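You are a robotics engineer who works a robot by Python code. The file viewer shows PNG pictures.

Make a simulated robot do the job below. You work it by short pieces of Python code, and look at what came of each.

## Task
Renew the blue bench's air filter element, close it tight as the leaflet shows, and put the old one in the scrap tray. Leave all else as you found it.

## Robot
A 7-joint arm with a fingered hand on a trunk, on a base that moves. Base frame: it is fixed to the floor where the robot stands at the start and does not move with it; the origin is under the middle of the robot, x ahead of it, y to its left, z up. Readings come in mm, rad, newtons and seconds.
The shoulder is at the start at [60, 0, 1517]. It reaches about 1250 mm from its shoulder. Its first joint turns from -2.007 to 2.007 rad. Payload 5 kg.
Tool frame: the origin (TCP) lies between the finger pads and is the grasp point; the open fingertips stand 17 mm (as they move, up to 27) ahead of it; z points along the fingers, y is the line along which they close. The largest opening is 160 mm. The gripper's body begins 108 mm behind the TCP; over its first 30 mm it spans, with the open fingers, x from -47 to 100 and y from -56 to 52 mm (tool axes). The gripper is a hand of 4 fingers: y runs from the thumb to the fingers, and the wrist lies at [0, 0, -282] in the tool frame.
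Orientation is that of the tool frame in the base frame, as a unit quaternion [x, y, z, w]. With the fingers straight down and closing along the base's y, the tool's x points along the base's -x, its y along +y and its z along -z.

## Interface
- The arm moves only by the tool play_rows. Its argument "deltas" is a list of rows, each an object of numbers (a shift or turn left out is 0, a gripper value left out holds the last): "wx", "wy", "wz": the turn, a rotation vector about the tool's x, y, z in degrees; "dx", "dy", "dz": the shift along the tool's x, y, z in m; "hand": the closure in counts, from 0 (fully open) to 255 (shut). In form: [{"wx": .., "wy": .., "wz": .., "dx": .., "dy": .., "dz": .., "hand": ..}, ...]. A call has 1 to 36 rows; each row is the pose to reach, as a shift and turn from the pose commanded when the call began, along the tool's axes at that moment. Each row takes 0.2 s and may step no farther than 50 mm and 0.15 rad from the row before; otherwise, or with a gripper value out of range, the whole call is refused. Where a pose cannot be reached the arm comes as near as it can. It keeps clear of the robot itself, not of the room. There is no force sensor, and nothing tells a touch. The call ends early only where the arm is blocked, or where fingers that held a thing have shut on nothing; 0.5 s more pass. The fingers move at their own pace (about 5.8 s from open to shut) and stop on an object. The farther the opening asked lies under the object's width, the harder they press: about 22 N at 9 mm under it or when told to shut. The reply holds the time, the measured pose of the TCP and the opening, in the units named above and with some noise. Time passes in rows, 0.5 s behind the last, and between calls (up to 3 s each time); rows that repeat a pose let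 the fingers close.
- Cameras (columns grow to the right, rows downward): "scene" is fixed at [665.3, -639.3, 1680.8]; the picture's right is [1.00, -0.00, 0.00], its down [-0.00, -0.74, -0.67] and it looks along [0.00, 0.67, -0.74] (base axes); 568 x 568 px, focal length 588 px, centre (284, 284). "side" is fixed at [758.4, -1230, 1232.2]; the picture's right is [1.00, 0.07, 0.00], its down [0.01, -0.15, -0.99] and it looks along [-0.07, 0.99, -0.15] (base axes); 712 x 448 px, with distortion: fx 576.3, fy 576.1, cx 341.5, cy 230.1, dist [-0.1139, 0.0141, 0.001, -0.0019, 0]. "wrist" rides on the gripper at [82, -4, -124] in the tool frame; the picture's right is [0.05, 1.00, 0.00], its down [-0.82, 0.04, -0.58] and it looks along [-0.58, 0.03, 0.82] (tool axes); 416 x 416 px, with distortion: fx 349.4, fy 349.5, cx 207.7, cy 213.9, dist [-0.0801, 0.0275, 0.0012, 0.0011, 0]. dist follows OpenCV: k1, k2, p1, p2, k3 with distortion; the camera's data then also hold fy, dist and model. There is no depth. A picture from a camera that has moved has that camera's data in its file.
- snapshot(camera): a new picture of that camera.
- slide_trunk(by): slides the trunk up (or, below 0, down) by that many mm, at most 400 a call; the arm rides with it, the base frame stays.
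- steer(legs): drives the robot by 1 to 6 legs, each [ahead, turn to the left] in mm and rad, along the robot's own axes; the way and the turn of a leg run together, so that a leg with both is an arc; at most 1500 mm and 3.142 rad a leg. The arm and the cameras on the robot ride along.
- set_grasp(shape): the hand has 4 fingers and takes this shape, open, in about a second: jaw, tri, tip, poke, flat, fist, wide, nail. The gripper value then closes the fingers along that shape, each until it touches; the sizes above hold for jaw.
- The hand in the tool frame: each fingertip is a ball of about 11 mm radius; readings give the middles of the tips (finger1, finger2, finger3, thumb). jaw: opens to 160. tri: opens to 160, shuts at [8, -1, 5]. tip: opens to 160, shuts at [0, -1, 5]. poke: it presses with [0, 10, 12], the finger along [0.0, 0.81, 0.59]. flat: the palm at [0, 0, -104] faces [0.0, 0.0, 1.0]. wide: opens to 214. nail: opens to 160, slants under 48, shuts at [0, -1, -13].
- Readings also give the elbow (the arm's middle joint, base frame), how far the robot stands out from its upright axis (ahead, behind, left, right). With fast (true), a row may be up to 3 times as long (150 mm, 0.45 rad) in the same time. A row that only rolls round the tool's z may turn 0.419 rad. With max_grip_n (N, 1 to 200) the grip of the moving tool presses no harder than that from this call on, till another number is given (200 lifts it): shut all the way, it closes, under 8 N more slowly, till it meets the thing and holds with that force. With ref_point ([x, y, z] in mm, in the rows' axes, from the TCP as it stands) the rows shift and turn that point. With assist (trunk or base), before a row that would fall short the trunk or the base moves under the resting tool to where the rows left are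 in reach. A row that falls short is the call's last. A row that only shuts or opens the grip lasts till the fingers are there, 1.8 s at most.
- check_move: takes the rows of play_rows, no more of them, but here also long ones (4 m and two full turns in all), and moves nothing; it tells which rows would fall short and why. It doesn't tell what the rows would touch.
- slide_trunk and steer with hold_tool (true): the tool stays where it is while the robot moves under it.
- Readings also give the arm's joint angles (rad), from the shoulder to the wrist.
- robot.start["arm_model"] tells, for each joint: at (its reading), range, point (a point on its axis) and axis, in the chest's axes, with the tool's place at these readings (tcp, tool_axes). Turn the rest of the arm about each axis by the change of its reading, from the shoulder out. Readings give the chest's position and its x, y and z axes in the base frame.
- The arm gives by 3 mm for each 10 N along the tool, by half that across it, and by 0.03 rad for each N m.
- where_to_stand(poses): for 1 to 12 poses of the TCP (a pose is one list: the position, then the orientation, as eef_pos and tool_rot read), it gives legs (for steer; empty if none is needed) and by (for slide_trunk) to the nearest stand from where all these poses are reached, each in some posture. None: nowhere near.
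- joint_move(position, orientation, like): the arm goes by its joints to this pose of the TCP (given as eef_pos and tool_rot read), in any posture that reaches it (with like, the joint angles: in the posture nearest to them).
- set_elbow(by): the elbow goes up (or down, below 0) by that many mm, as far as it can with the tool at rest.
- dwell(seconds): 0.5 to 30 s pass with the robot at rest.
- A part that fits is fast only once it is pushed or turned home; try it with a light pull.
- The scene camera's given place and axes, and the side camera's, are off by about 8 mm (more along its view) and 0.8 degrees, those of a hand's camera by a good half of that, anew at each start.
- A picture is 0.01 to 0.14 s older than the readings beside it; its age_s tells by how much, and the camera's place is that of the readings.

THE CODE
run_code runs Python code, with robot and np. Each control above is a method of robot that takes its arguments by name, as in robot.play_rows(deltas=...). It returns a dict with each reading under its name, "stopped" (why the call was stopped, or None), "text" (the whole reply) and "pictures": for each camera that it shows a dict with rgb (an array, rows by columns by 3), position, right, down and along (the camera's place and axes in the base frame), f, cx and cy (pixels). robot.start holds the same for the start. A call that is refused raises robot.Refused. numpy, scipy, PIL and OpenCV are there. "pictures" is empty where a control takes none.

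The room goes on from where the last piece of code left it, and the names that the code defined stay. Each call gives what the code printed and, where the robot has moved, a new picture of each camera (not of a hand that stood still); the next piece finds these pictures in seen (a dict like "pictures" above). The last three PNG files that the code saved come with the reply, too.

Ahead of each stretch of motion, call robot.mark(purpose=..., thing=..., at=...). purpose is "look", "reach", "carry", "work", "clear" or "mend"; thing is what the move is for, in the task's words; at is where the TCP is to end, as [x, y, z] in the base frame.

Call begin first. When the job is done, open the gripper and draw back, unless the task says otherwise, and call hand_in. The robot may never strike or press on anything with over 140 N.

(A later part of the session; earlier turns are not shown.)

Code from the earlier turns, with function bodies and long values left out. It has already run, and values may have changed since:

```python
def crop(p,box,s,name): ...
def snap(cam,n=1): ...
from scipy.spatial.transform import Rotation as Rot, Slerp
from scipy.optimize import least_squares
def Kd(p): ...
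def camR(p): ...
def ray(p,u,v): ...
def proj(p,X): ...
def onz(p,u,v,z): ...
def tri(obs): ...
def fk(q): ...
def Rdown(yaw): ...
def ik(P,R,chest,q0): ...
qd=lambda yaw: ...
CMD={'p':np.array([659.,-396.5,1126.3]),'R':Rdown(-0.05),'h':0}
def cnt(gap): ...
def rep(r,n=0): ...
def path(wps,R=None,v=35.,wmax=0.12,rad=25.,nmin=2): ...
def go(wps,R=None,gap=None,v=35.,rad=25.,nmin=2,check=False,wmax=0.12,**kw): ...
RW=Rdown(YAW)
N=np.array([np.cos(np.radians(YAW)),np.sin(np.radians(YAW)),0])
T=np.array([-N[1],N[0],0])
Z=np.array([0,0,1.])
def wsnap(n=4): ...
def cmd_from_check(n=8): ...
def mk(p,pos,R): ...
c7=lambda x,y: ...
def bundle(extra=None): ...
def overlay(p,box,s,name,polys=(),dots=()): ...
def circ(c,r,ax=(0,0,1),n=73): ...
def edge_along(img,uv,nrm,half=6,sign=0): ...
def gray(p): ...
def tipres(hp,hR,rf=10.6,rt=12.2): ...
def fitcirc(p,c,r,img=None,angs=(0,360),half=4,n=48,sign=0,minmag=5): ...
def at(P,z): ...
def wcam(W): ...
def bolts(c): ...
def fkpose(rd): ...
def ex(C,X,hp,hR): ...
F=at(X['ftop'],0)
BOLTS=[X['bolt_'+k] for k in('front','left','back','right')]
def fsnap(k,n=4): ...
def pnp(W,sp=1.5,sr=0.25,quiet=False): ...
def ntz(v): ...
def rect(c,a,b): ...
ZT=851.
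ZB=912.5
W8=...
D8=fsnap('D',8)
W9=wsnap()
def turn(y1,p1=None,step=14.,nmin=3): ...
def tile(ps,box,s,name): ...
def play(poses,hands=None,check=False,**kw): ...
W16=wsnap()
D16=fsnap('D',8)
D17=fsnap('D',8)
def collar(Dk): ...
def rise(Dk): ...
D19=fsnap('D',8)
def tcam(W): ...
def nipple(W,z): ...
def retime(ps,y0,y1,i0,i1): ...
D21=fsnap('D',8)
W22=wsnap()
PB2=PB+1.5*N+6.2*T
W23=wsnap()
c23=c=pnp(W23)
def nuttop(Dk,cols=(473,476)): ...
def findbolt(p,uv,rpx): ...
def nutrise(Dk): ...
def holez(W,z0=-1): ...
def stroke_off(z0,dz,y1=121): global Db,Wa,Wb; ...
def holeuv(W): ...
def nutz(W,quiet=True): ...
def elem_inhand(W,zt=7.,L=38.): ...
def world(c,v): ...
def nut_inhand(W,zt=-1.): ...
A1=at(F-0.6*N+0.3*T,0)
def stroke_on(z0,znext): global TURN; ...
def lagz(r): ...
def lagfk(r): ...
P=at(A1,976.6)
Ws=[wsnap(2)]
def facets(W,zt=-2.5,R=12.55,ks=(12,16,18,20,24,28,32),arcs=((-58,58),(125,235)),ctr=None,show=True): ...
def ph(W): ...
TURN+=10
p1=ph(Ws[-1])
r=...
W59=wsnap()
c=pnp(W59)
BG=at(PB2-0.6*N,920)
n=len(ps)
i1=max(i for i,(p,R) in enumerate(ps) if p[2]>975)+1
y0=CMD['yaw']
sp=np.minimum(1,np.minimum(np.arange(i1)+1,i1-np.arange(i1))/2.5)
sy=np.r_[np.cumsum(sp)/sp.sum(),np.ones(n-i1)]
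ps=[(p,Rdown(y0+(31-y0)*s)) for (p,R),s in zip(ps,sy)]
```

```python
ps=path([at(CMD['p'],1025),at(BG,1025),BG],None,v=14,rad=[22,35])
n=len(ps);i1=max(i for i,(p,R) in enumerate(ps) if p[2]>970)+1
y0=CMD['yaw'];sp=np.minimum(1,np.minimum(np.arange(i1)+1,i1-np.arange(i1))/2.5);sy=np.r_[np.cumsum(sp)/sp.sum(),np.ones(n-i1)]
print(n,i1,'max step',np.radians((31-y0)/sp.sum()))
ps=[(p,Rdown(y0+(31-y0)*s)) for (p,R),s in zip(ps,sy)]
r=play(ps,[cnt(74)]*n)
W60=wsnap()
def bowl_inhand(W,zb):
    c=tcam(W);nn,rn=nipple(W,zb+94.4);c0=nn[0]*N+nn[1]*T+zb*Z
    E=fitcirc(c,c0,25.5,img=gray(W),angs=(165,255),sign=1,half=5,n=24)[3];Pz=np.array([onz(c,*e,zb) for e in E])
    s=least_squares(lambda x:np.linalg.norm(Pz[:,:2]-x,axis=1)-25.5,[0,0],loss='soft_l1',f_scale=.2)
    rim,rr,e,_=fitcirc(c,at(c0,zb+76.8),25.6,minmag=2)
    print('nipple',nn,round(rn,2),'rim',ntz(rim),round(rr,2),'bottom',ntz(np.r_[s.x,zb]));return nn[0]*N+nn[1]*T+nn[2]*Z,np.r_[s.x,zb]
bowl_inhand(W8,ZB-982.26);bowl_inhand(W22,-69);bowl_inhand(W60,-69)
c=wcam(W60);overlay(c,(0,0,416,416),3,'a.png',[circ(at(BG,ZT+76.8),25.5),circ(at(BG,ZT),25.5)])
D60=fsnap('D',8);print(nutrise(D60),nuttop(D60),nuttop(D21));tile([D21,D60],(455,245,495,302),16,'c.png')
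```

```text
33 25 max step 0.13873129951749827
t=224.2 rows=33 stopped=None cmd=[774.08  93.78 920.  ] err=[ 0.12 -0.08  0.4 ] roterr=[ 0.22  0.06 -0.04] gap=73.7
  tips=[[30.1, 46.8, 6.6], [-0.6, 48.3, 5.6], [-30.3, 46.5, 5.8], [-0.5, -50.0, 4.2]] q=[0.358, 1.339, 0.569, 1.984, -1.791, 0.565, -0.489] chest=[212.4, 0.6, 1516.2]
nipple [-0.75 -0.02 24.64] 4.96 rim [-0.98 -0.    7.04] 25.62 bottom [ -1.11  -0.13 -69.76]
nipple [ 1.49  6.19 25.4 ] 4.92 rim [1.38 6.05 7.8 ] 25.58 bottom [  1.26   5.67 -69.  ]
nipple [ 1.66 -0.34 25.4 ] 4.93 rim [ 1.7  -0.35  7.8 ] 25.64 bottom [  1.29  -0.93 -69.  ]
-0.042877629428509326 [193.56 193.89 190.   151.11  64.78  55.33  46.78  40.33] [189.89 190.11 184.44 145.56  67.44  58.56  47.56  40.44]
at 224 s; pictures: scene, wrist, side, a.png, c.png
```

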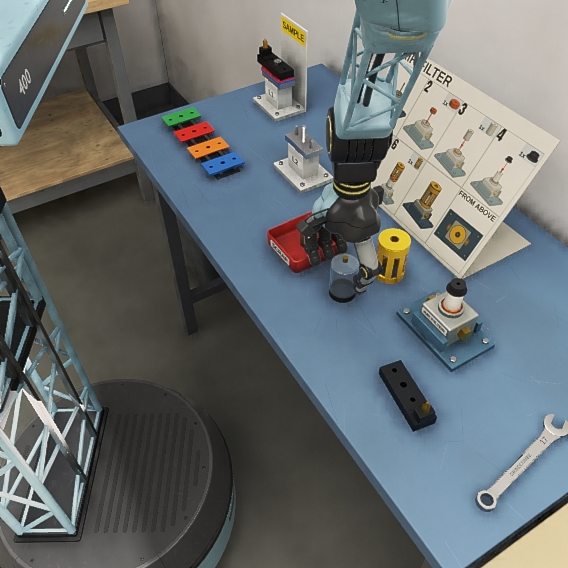

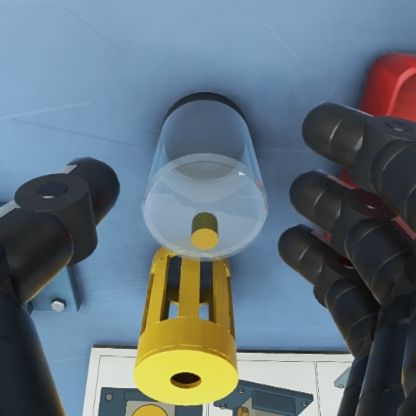

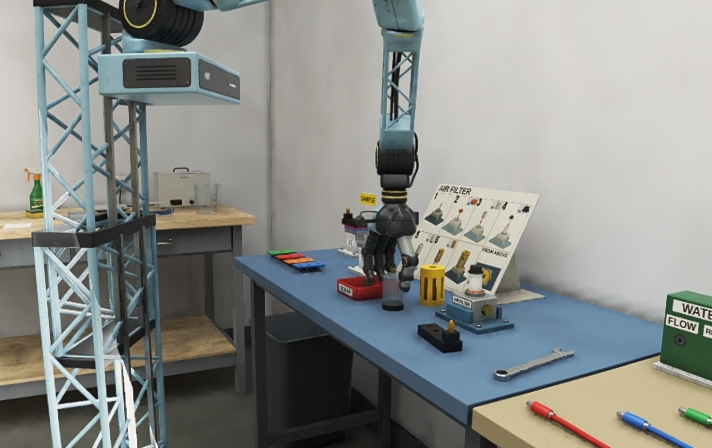

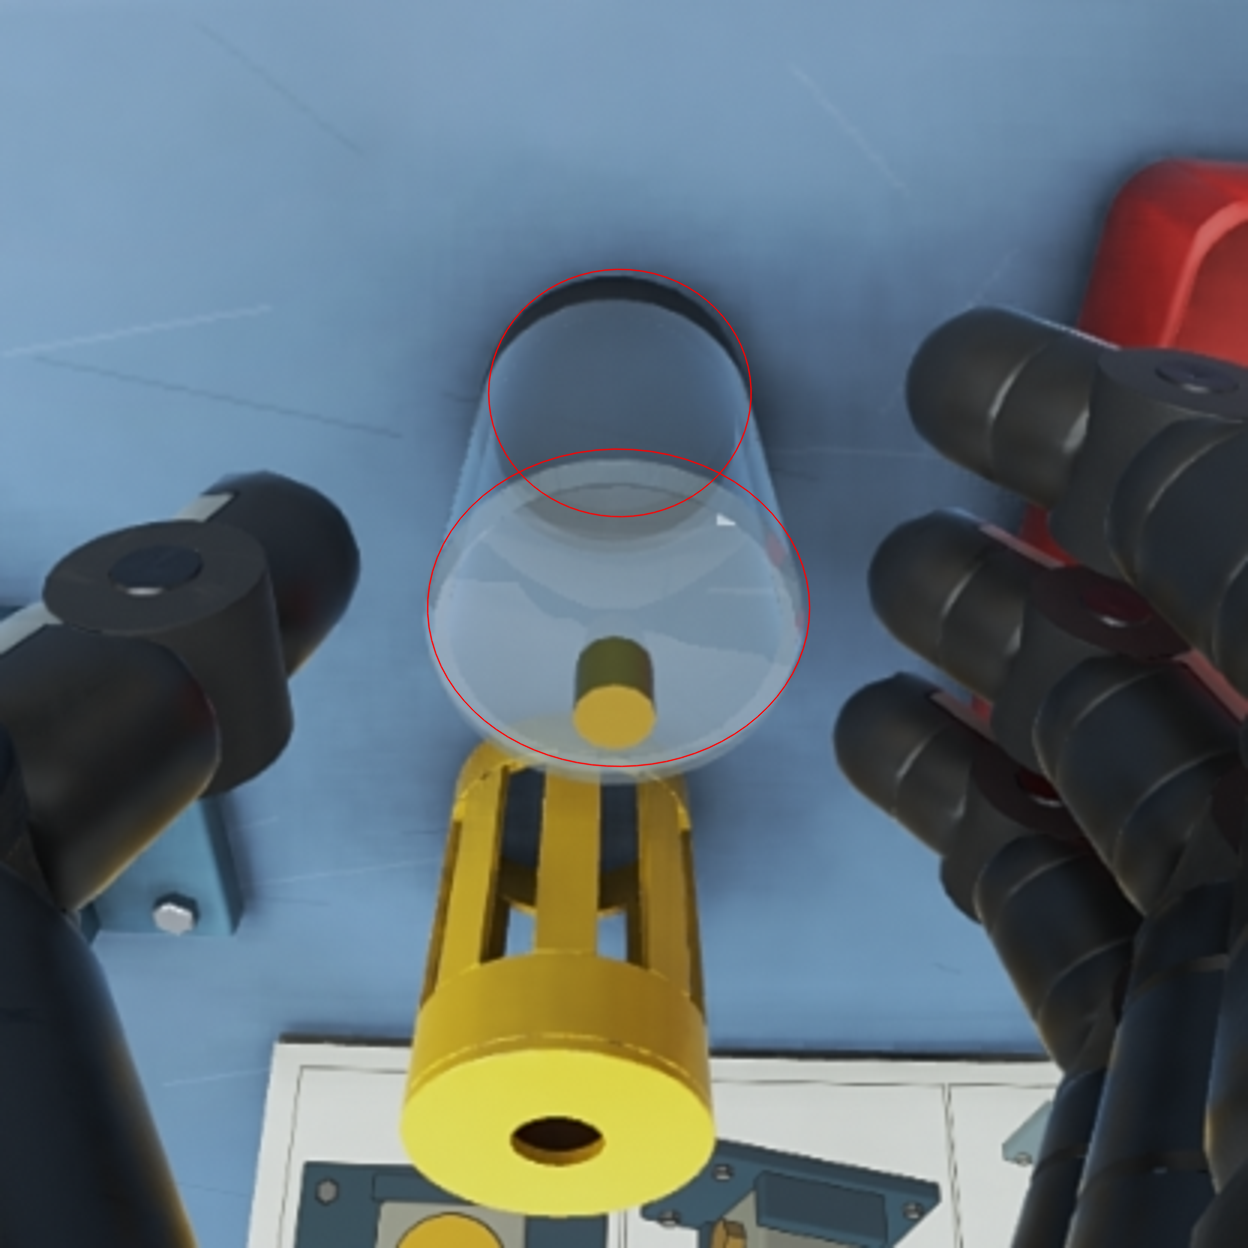

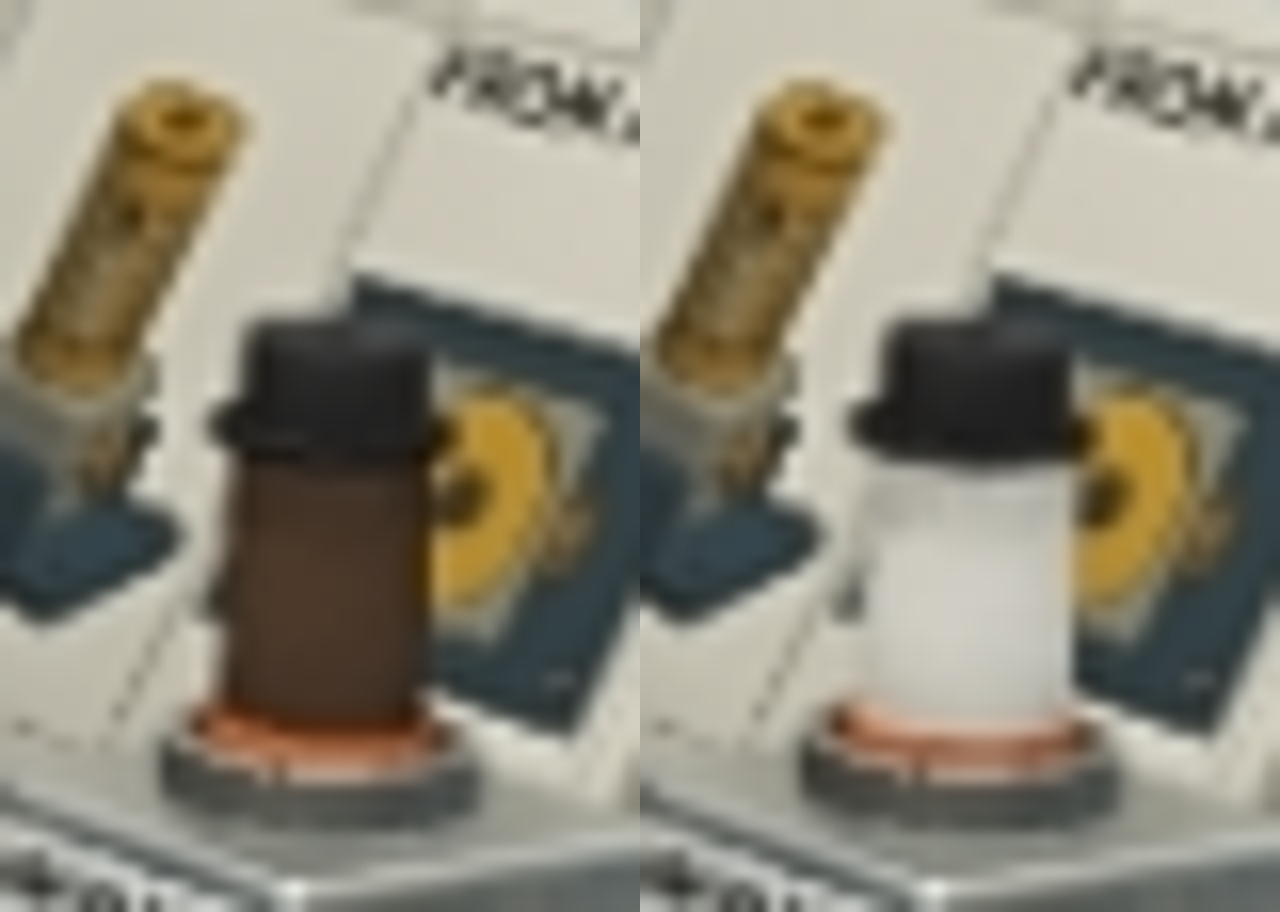

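```python
P=at(BG+1.0*N-0.2*T,920)
r=play([(P,RW)]*2,[cnt(70),255],max_grip_n=16)
W61=wsnap();bowl_inhand(W61,-69)
c=wcam(W61);overlay(c,(0,0,416,416),3,'a.png',[circ(at(P,ZT+76.8),25.5),circ(at(P,ZT),25.5)])
```

```text
t=227.7 rows=2 stopped=None cmd=[775.04  94.12 920.  ] err=[-2.14  0.18  1.  ] roterr=[ 0.22  0.06 -0.04] gap=33.0
  tips=[[30.5, 11.3, 6.7], [-0.3, 32.3, 5.4], [-30.2, 18.1, 7.0], [0.2, -35.8, 4.2]] q=[0.358, 1.339, 0.569, 1.981, -1.785, 0.564, -0.494] chest=[212.5, 0.6, 1516.2]
nipple [ 2.27  0.11 25.4 ] 4.95 rim [ 2.39 -0.18  7.8 ] 25.9 bottom [  0.87  -1.71 -69.  ]
at 228 s; pictures: scene, wrist, side, a.png
```

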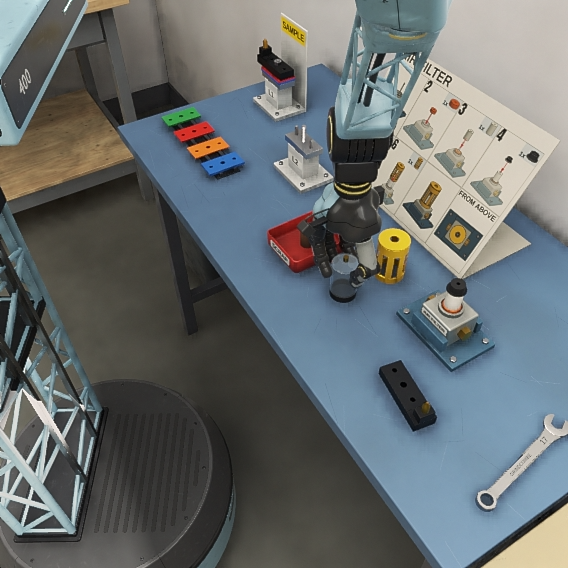

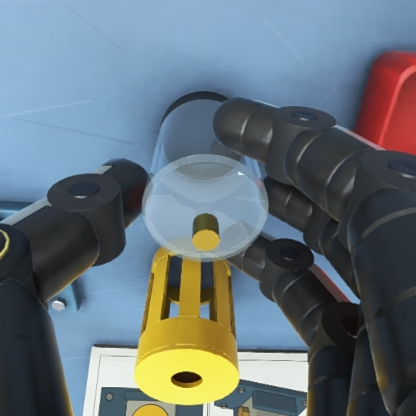

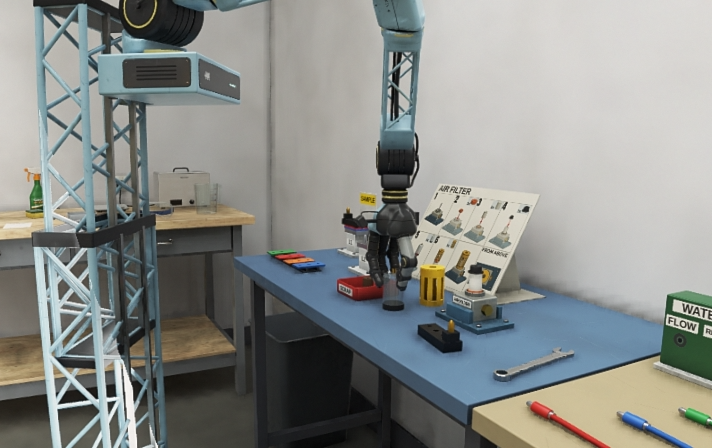

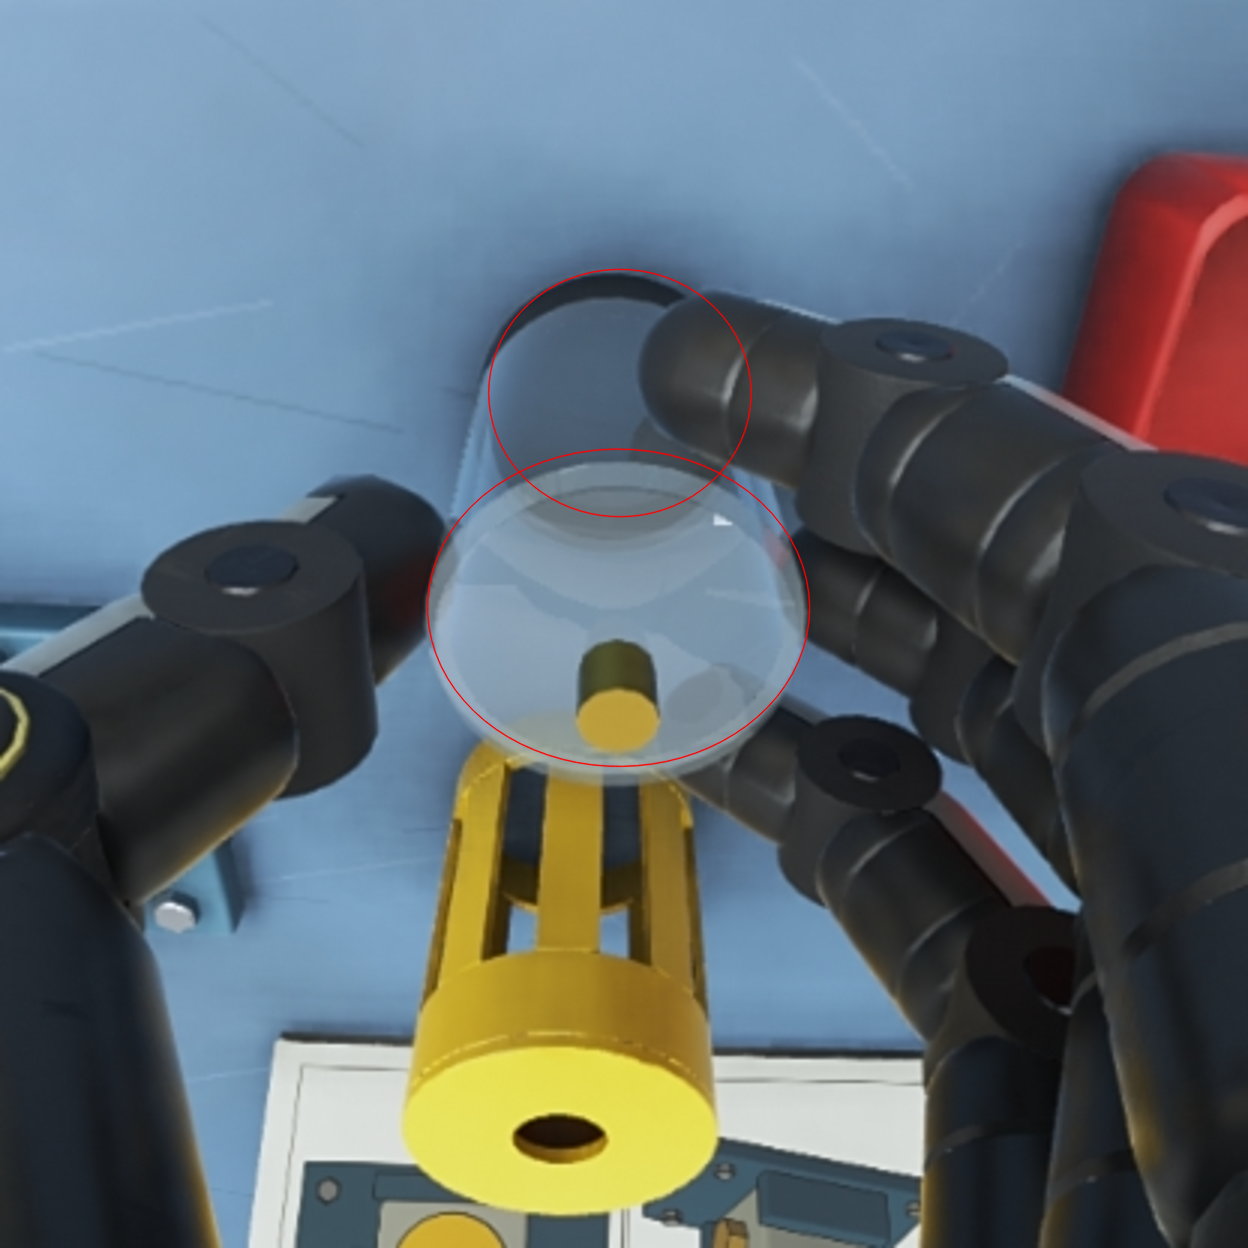

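```python
HP=at(F-1.9*N+1.7*T,995)
robot.mark(purpose="carry",thing="air filter's clear bowl",at=HP.tolist())
r=go([at(P,1088),at(HP,1088),HP],RW,v=24,rad=[70,24])
W62=wsnap();c62=c=pnp(W62);D62=fsnap('D',8);t,b=bowl_inhand(W62,-69);print(ntz(world(c,t)-F),ntz(world(c,b)-F))
for W,zb in((W9,ZB-980.5),(W16,ZB+2.75-983.9)):
    cc=pnp(W,sp=4,quiet=True);t,b=bowl_inhand(W,zb);print('ref',ntz(world(cc,t)-F),ntz(world(cc,b)-F))
overlay(c,(0,0,416,416),3,'a.png',[circ(at(F,926+76.8),25.5),circ(at(F,926),25.5)],BOLTS)
tile([D16,D62],(455,235,495,302),14,'c.png')
```

```text
t=232.8 rows=24 stopped=None cmd=[948.98   1.12 995.  ] err=[0.12 0.78 0.9 ] roterr=[ 0.22  0.06 -0.04] gap=32.8
  tips=[[30.0, 11.3, 6.4], [-0.3, 32.3, 5.4], [-29.5, 18.0, 5.9], [0.2, -35.8, 4.2]] q=[0.52, 1.318, 0.723, 1.642, -1.265, 0.733, -1.239] chest=[211.4, -0.2, 1517.3]
pnp ['bolt_front', 'bolt_left', 'bolt_right'] err(N,T,Z) [ 1.29  1.18 -0.12] rot [ 0.09 -0.05  0.07] res 0.0313310412069967
nipple [ 2.04  0.12 25.4 ] 4.96 rim [ 1.72 -0.32  7.8 ] 25.64 bottom [  0.57  -1.53 -69.  ]
[   1.42    2.96 1020.28] [  0.03   1.46 925.88]
nipple [-0.82  0.06 26.4 ] 4.96 rim [-1.08  0.03  8.8 ] 25.73 bottom [ -1.28  -0.17 -68.  ]
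ref [   0.19    0.29 1006.86] [ -0.31   0.04 912.47]
nipple [ 0.14  0.47 25.75] 4.95 rim [-0.14  0.42  8.15] 25.66 bottom [ -0.48   0.14 -68.65]
ref [   0.34    0.44 1009.64] [ -0.29   0.12 915.24]
at 233 s; pictures: scene, wrist, side, a.png, c.png
```

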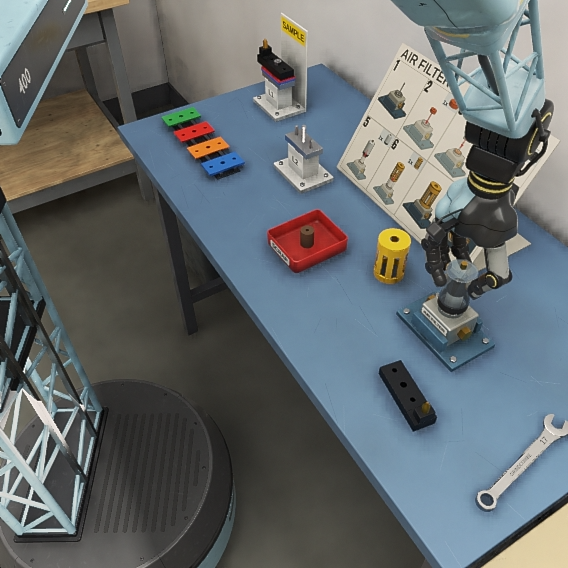

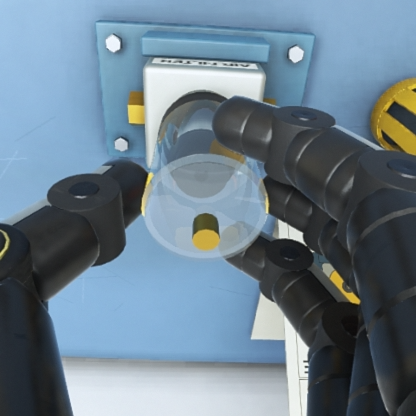

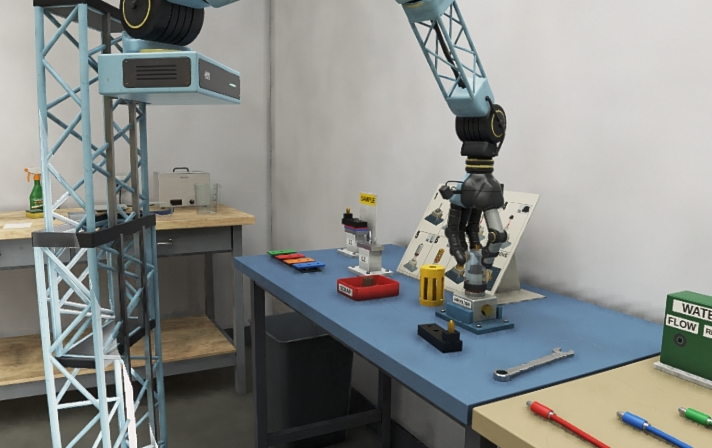

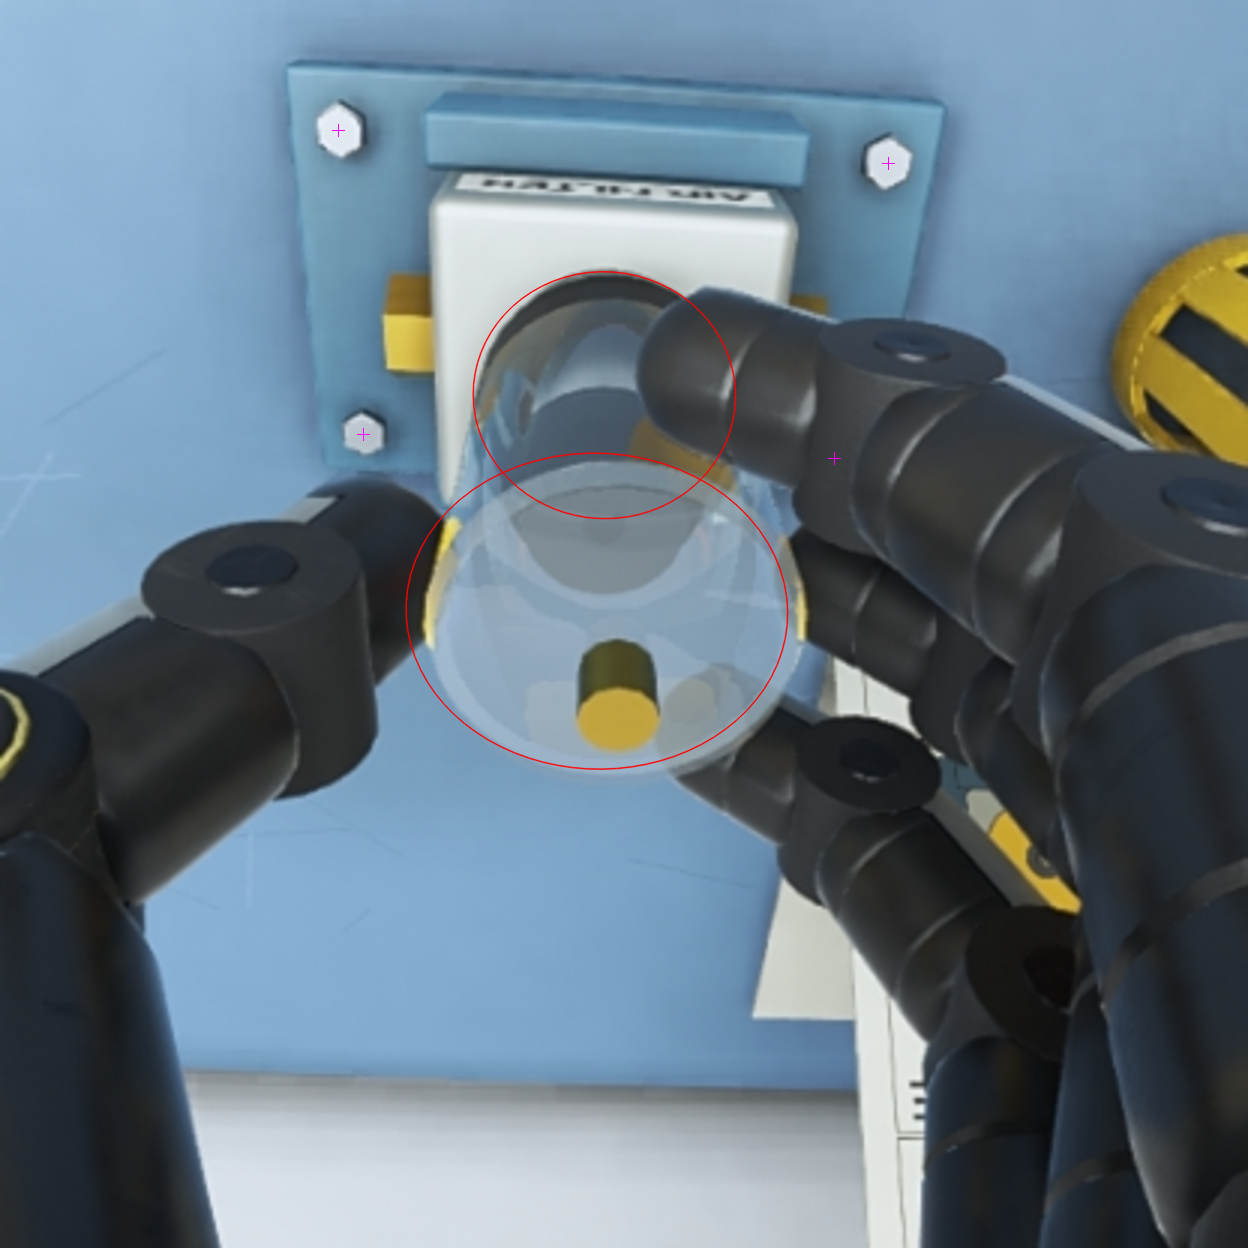

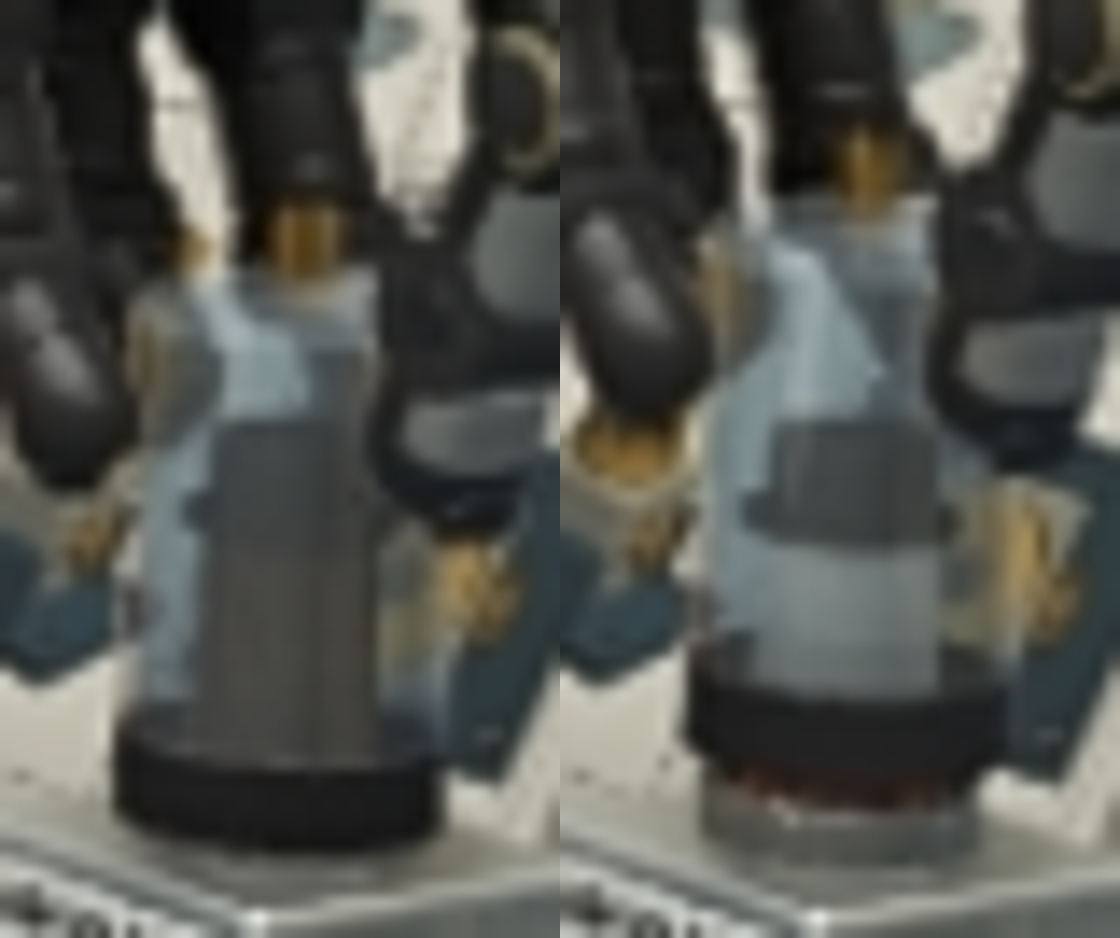

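```python
b_t=RW.T@(0.82*N-1.23*T-69*Z);ax=0.82*N+1.22*T+94.4*Z;ax/=np.linalg.norm(ax)
wc=np.cross(ax,Z)
def bowlpose(A,zb,dyaw,f=1.):
    R=Rot.from_euler('z',dyaw,degrees=True).as_matrix()@Rot.from_rotvec(wc*f).as_matrix()@RW
    return at(A,zb)-R@b_t,R
A=at(F+(-0.05-1.0)*N+(0.38-0.8)*T,0)
r=play([bowlpose(A,924.5,0,.6),bowlpose(A,922.5,0),bowlpose(A,921,0)])
W63=wsnap();c=pnp(W63);t,b=bowl_inhand(W63,-69);e=ntz(world(c,b)-F);print(ntz(world(c,t)-F),e)
d=e[:2]-np.array([-0.3,0.08])
assert np.linalg.norm(d)<1.5
A=A-0.8*(d[0]*N+d[1]*T)
r=play([bowlpose(A,z,0) for z in (920.2,919.2,918.2,917.2)])
W64=wsnap();c=pnp(W64,sp=3);t,b=bowl_inhand(W64,-69);print(ntz(world(c,t)-F),ntz(world(c,b)-F));D64=fsnap('D',8);print('rise',rise(D64))
overlay(c,(0,0,416,416),3,'a.png',[circ(at(F,918.5+76.8),25.5),circ(at(F,918.5),25.5)],BOLTS)
tile([D19,D64],(455,235,495,302),14,'c.png')
for Dk in (D8,D19,D64): print('   ',Dk['rgb'][282:301,470:480].mean((1,2)))
```

```text
t=234.0 rows=3 stopped=None cmd=[949.41  -0.7  990.  ] err=[-0.01  0.3   1.5 ] roterr=[-0.2   0.12 -0.04] gap=32.8
  tips=[[30.0, 11.3, 6.4], [-0.3, 32.3, 5.4], [-29.5, 18.0, 5.9], [0.2, -35.8, 4.2]] q=[0.527, 1.326, 0.721, 1.637, -1.265, 0.724, -1.25] chest=[211.5, 0.1, 1517.3]
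pnp ['bolt_front', 'bolt_left', 'bolt_right'] err(N,T,Z) [0.25 0.27 0.03] rot [0.06 0.06 0.09] res 0.040336541778259516
nipple [ 2.05  0.1  25.4 ] 4.95 rim [ 1.67 -0.36  7.8 ] 25.65 bottom [  1.25  -1.81 -69.  ]
[  -0.36   -0.06 1015.45] [ -0.45  -0.65 921.02]
t=235.1 rows=4 stopped=None cmd=[949.21  -0.13 986.2 ] err=[-2.21 -0.17  1.4 ] roterr=[-0.2   0.12 -0.04] gap=33.2
  tips=[[30.0, 11.3, 6.4], [-0.3, 32.3, 5.4], [-30.5, 17.2, 6.1], [0.2, -35.8, 4.2]] q=[0.525, 1.33, 0.719, 1.634, -1.265, 0.723, -1.25] chest=[211.2, -0.1, 1517.4]
pnp ['bolt_front', 'bolt_left', 'bolt_right'] err(N,T,Z) [0.34 0.18 1.3 ] rot [0.03 0.11 0.08] res 0.11387460582493958
nipple [ 2.29 -0.11 25.4 ] 4.96 rim [ 1.87 -0.36  7.8 ] 25.74 bottom [  1.19  -1.55 -69.  ]
[   0.1     0.24 1012.91] [ -0.34   0.07 918.5 ]
rise 7.5265142521994
    [ 68.87  68.57  68.2   67.63  67.03  66.13  66.    66.1   65.3   42.07  28.4   28.33  27.77  25.37  27.43  76.17  93.77 124.23 165.3 ]
    [ 66.9   66.63  65.87  65.27  65.53  66.17  61.53  31.9   30.67  30.37  28.77  24.9   32.8   68.47  85.03 102.1   96.8  125.63 163.53]
    [118.4  114.57 108.37 103.6  103.3   96.9   52.6   29.93  30.53  30.27  27.23  23.73  49.27  79.03  78.5  100.33  96.   124.33 163.37]
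at 235 s; pictures: scene, wrist, side, a.png, c.png
```

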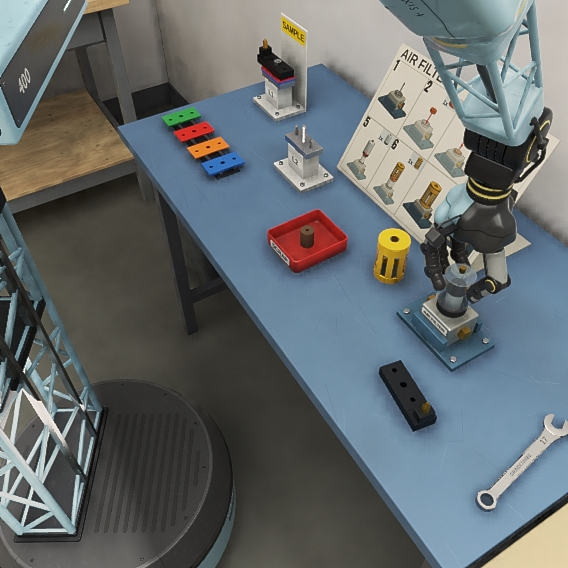

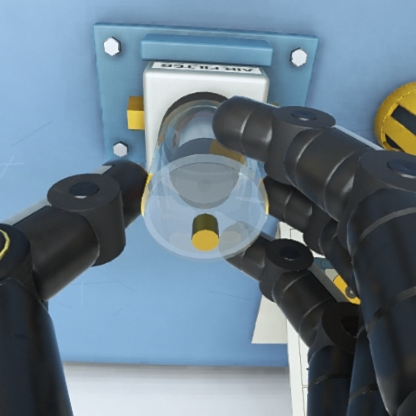

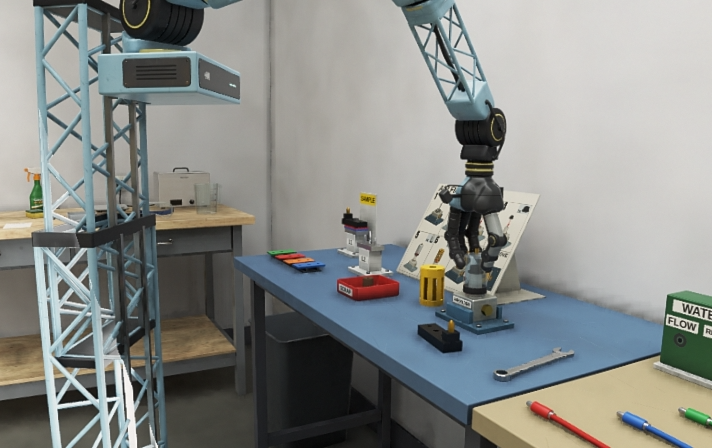

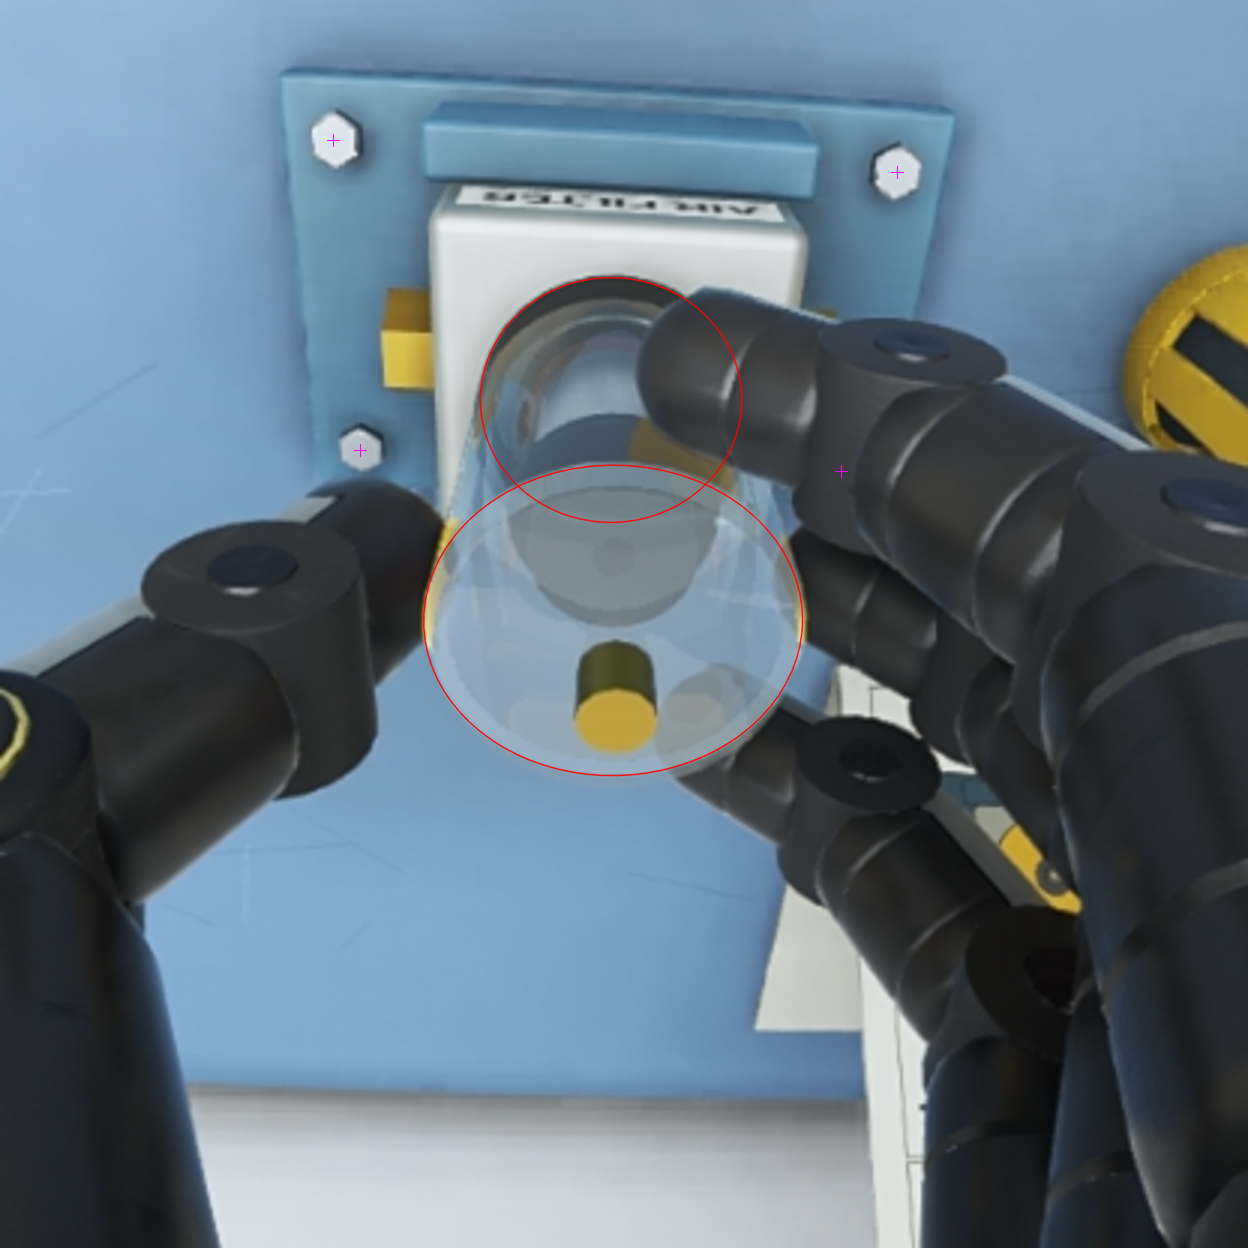

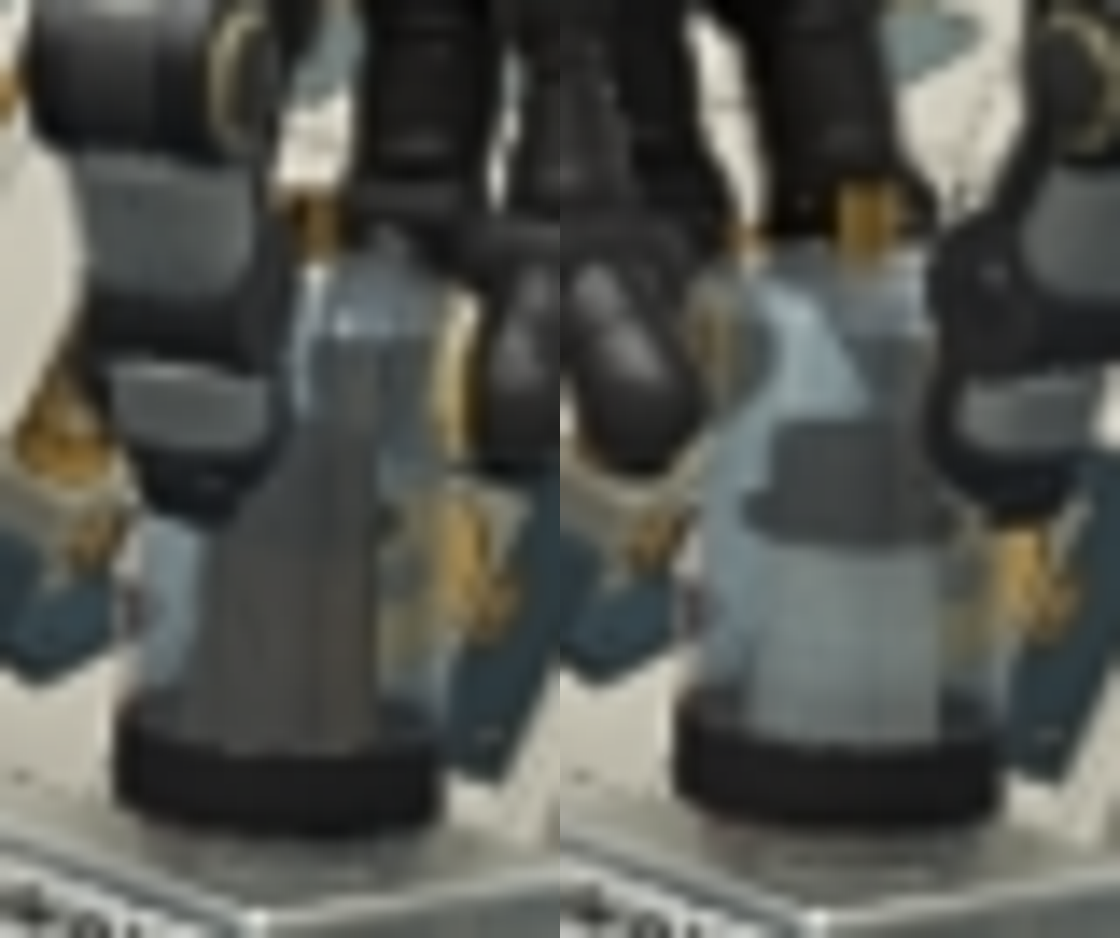

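```python
robot.mark(purpose="work",thing="air filter's clear bowl",at=at(F,984).tolist())
def mkps(step):
    n=int(np.ceil(240/step)+1);sp=np.ones(n);sp[0]=sp[-1]=.5;s=np.cumsum(sp)/sp.sum()
    return [bowlpose(A+(A1-A)*x,917.2-2.3*x,-240*x) for x in s]
try: r=play(mkps(15),max_grip_n=22)
except robot.Refused as e:
    print(e); r=play(mkps(8.2),max_grip_n=22)
TURN=240;print(CMD['yaw'])
W65=wsnap();c=pnp(W65,sp=3);t,b=bowl_inhand(W65,-69);print(ntz(world(c,t)-F),ntz(world(c,b)-F));D65=fsnap('D',8)
for Dk in (D17,D19,D64,D65): print('   ',Dk['rgb'][282:301,470:480].mean((1,2)))
tile([D17,D64,D65],(455,235,495,302),13,'c.png')
```

```text
t=238.9 rows=17 stopped=None cmd=[951.9   -0.39 983.9 ] err=[-1.1  -0.41  2.5 ] roterr=[ 0.1  -0.13 -0.32] gap=32.8
  tips=[[30.1, 9.9, 6.0], [-0.3, 32.3, 5.4], [-30.5, 17.2, 6.1], [-0.4, -34.7, 3.3]] q=[0.035, 1.155, 0.04, 1.614, -0.112, 0.386, 2.171] chest=[212.2, 0.9, 1517.9]
-208.97091039919167
pnp ['bolt_front', 'bolt_back'] err(N,T,Z) [ 1.34 -0.84  1.05] rot [-0.05  0.   -0.17] res 0.015123632439156154
nipple [ 2.8   0.23 25.4 ] 4.98 rim [2.46 0.13 7.8 ] 25.88 bottom [  1.25  -1.14 -69.  ]
[  -0.04    0.37 1010.38] [  0.44  -0.27 915.96]
    [ 65.37  64.87  64.73  64.2   63.77  64.03  64.57  50.57  28.5   28.3   28.13  25.87  23.1   42.63  76.17  91.9   84.4  113.8  159.33]
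    [ 66.9   66.63  65.87  65.27  65.53  66.17  61.53  31.9   30.67  30.37  28.77  24.9   32.8   68.47  85.03 102.1   96.8  125.63 163.53]
    [118.4  114.57 108.37 103.6  103.3   96.9   52.6   29.93  30.53  30.27  27.23  23.73  49.27  79.03  78.5  100.33  96.   124.33 163.37]
    [108.9  107.27 103.07  97.4   94.47  93.77  88.7   45.5   28.53  29.43  28.2   24.8   23.2   52.13  77.43  93.97  87.23 116.67 161.33]
at 239 s; pictures: scene, wrist, side, c.png
```

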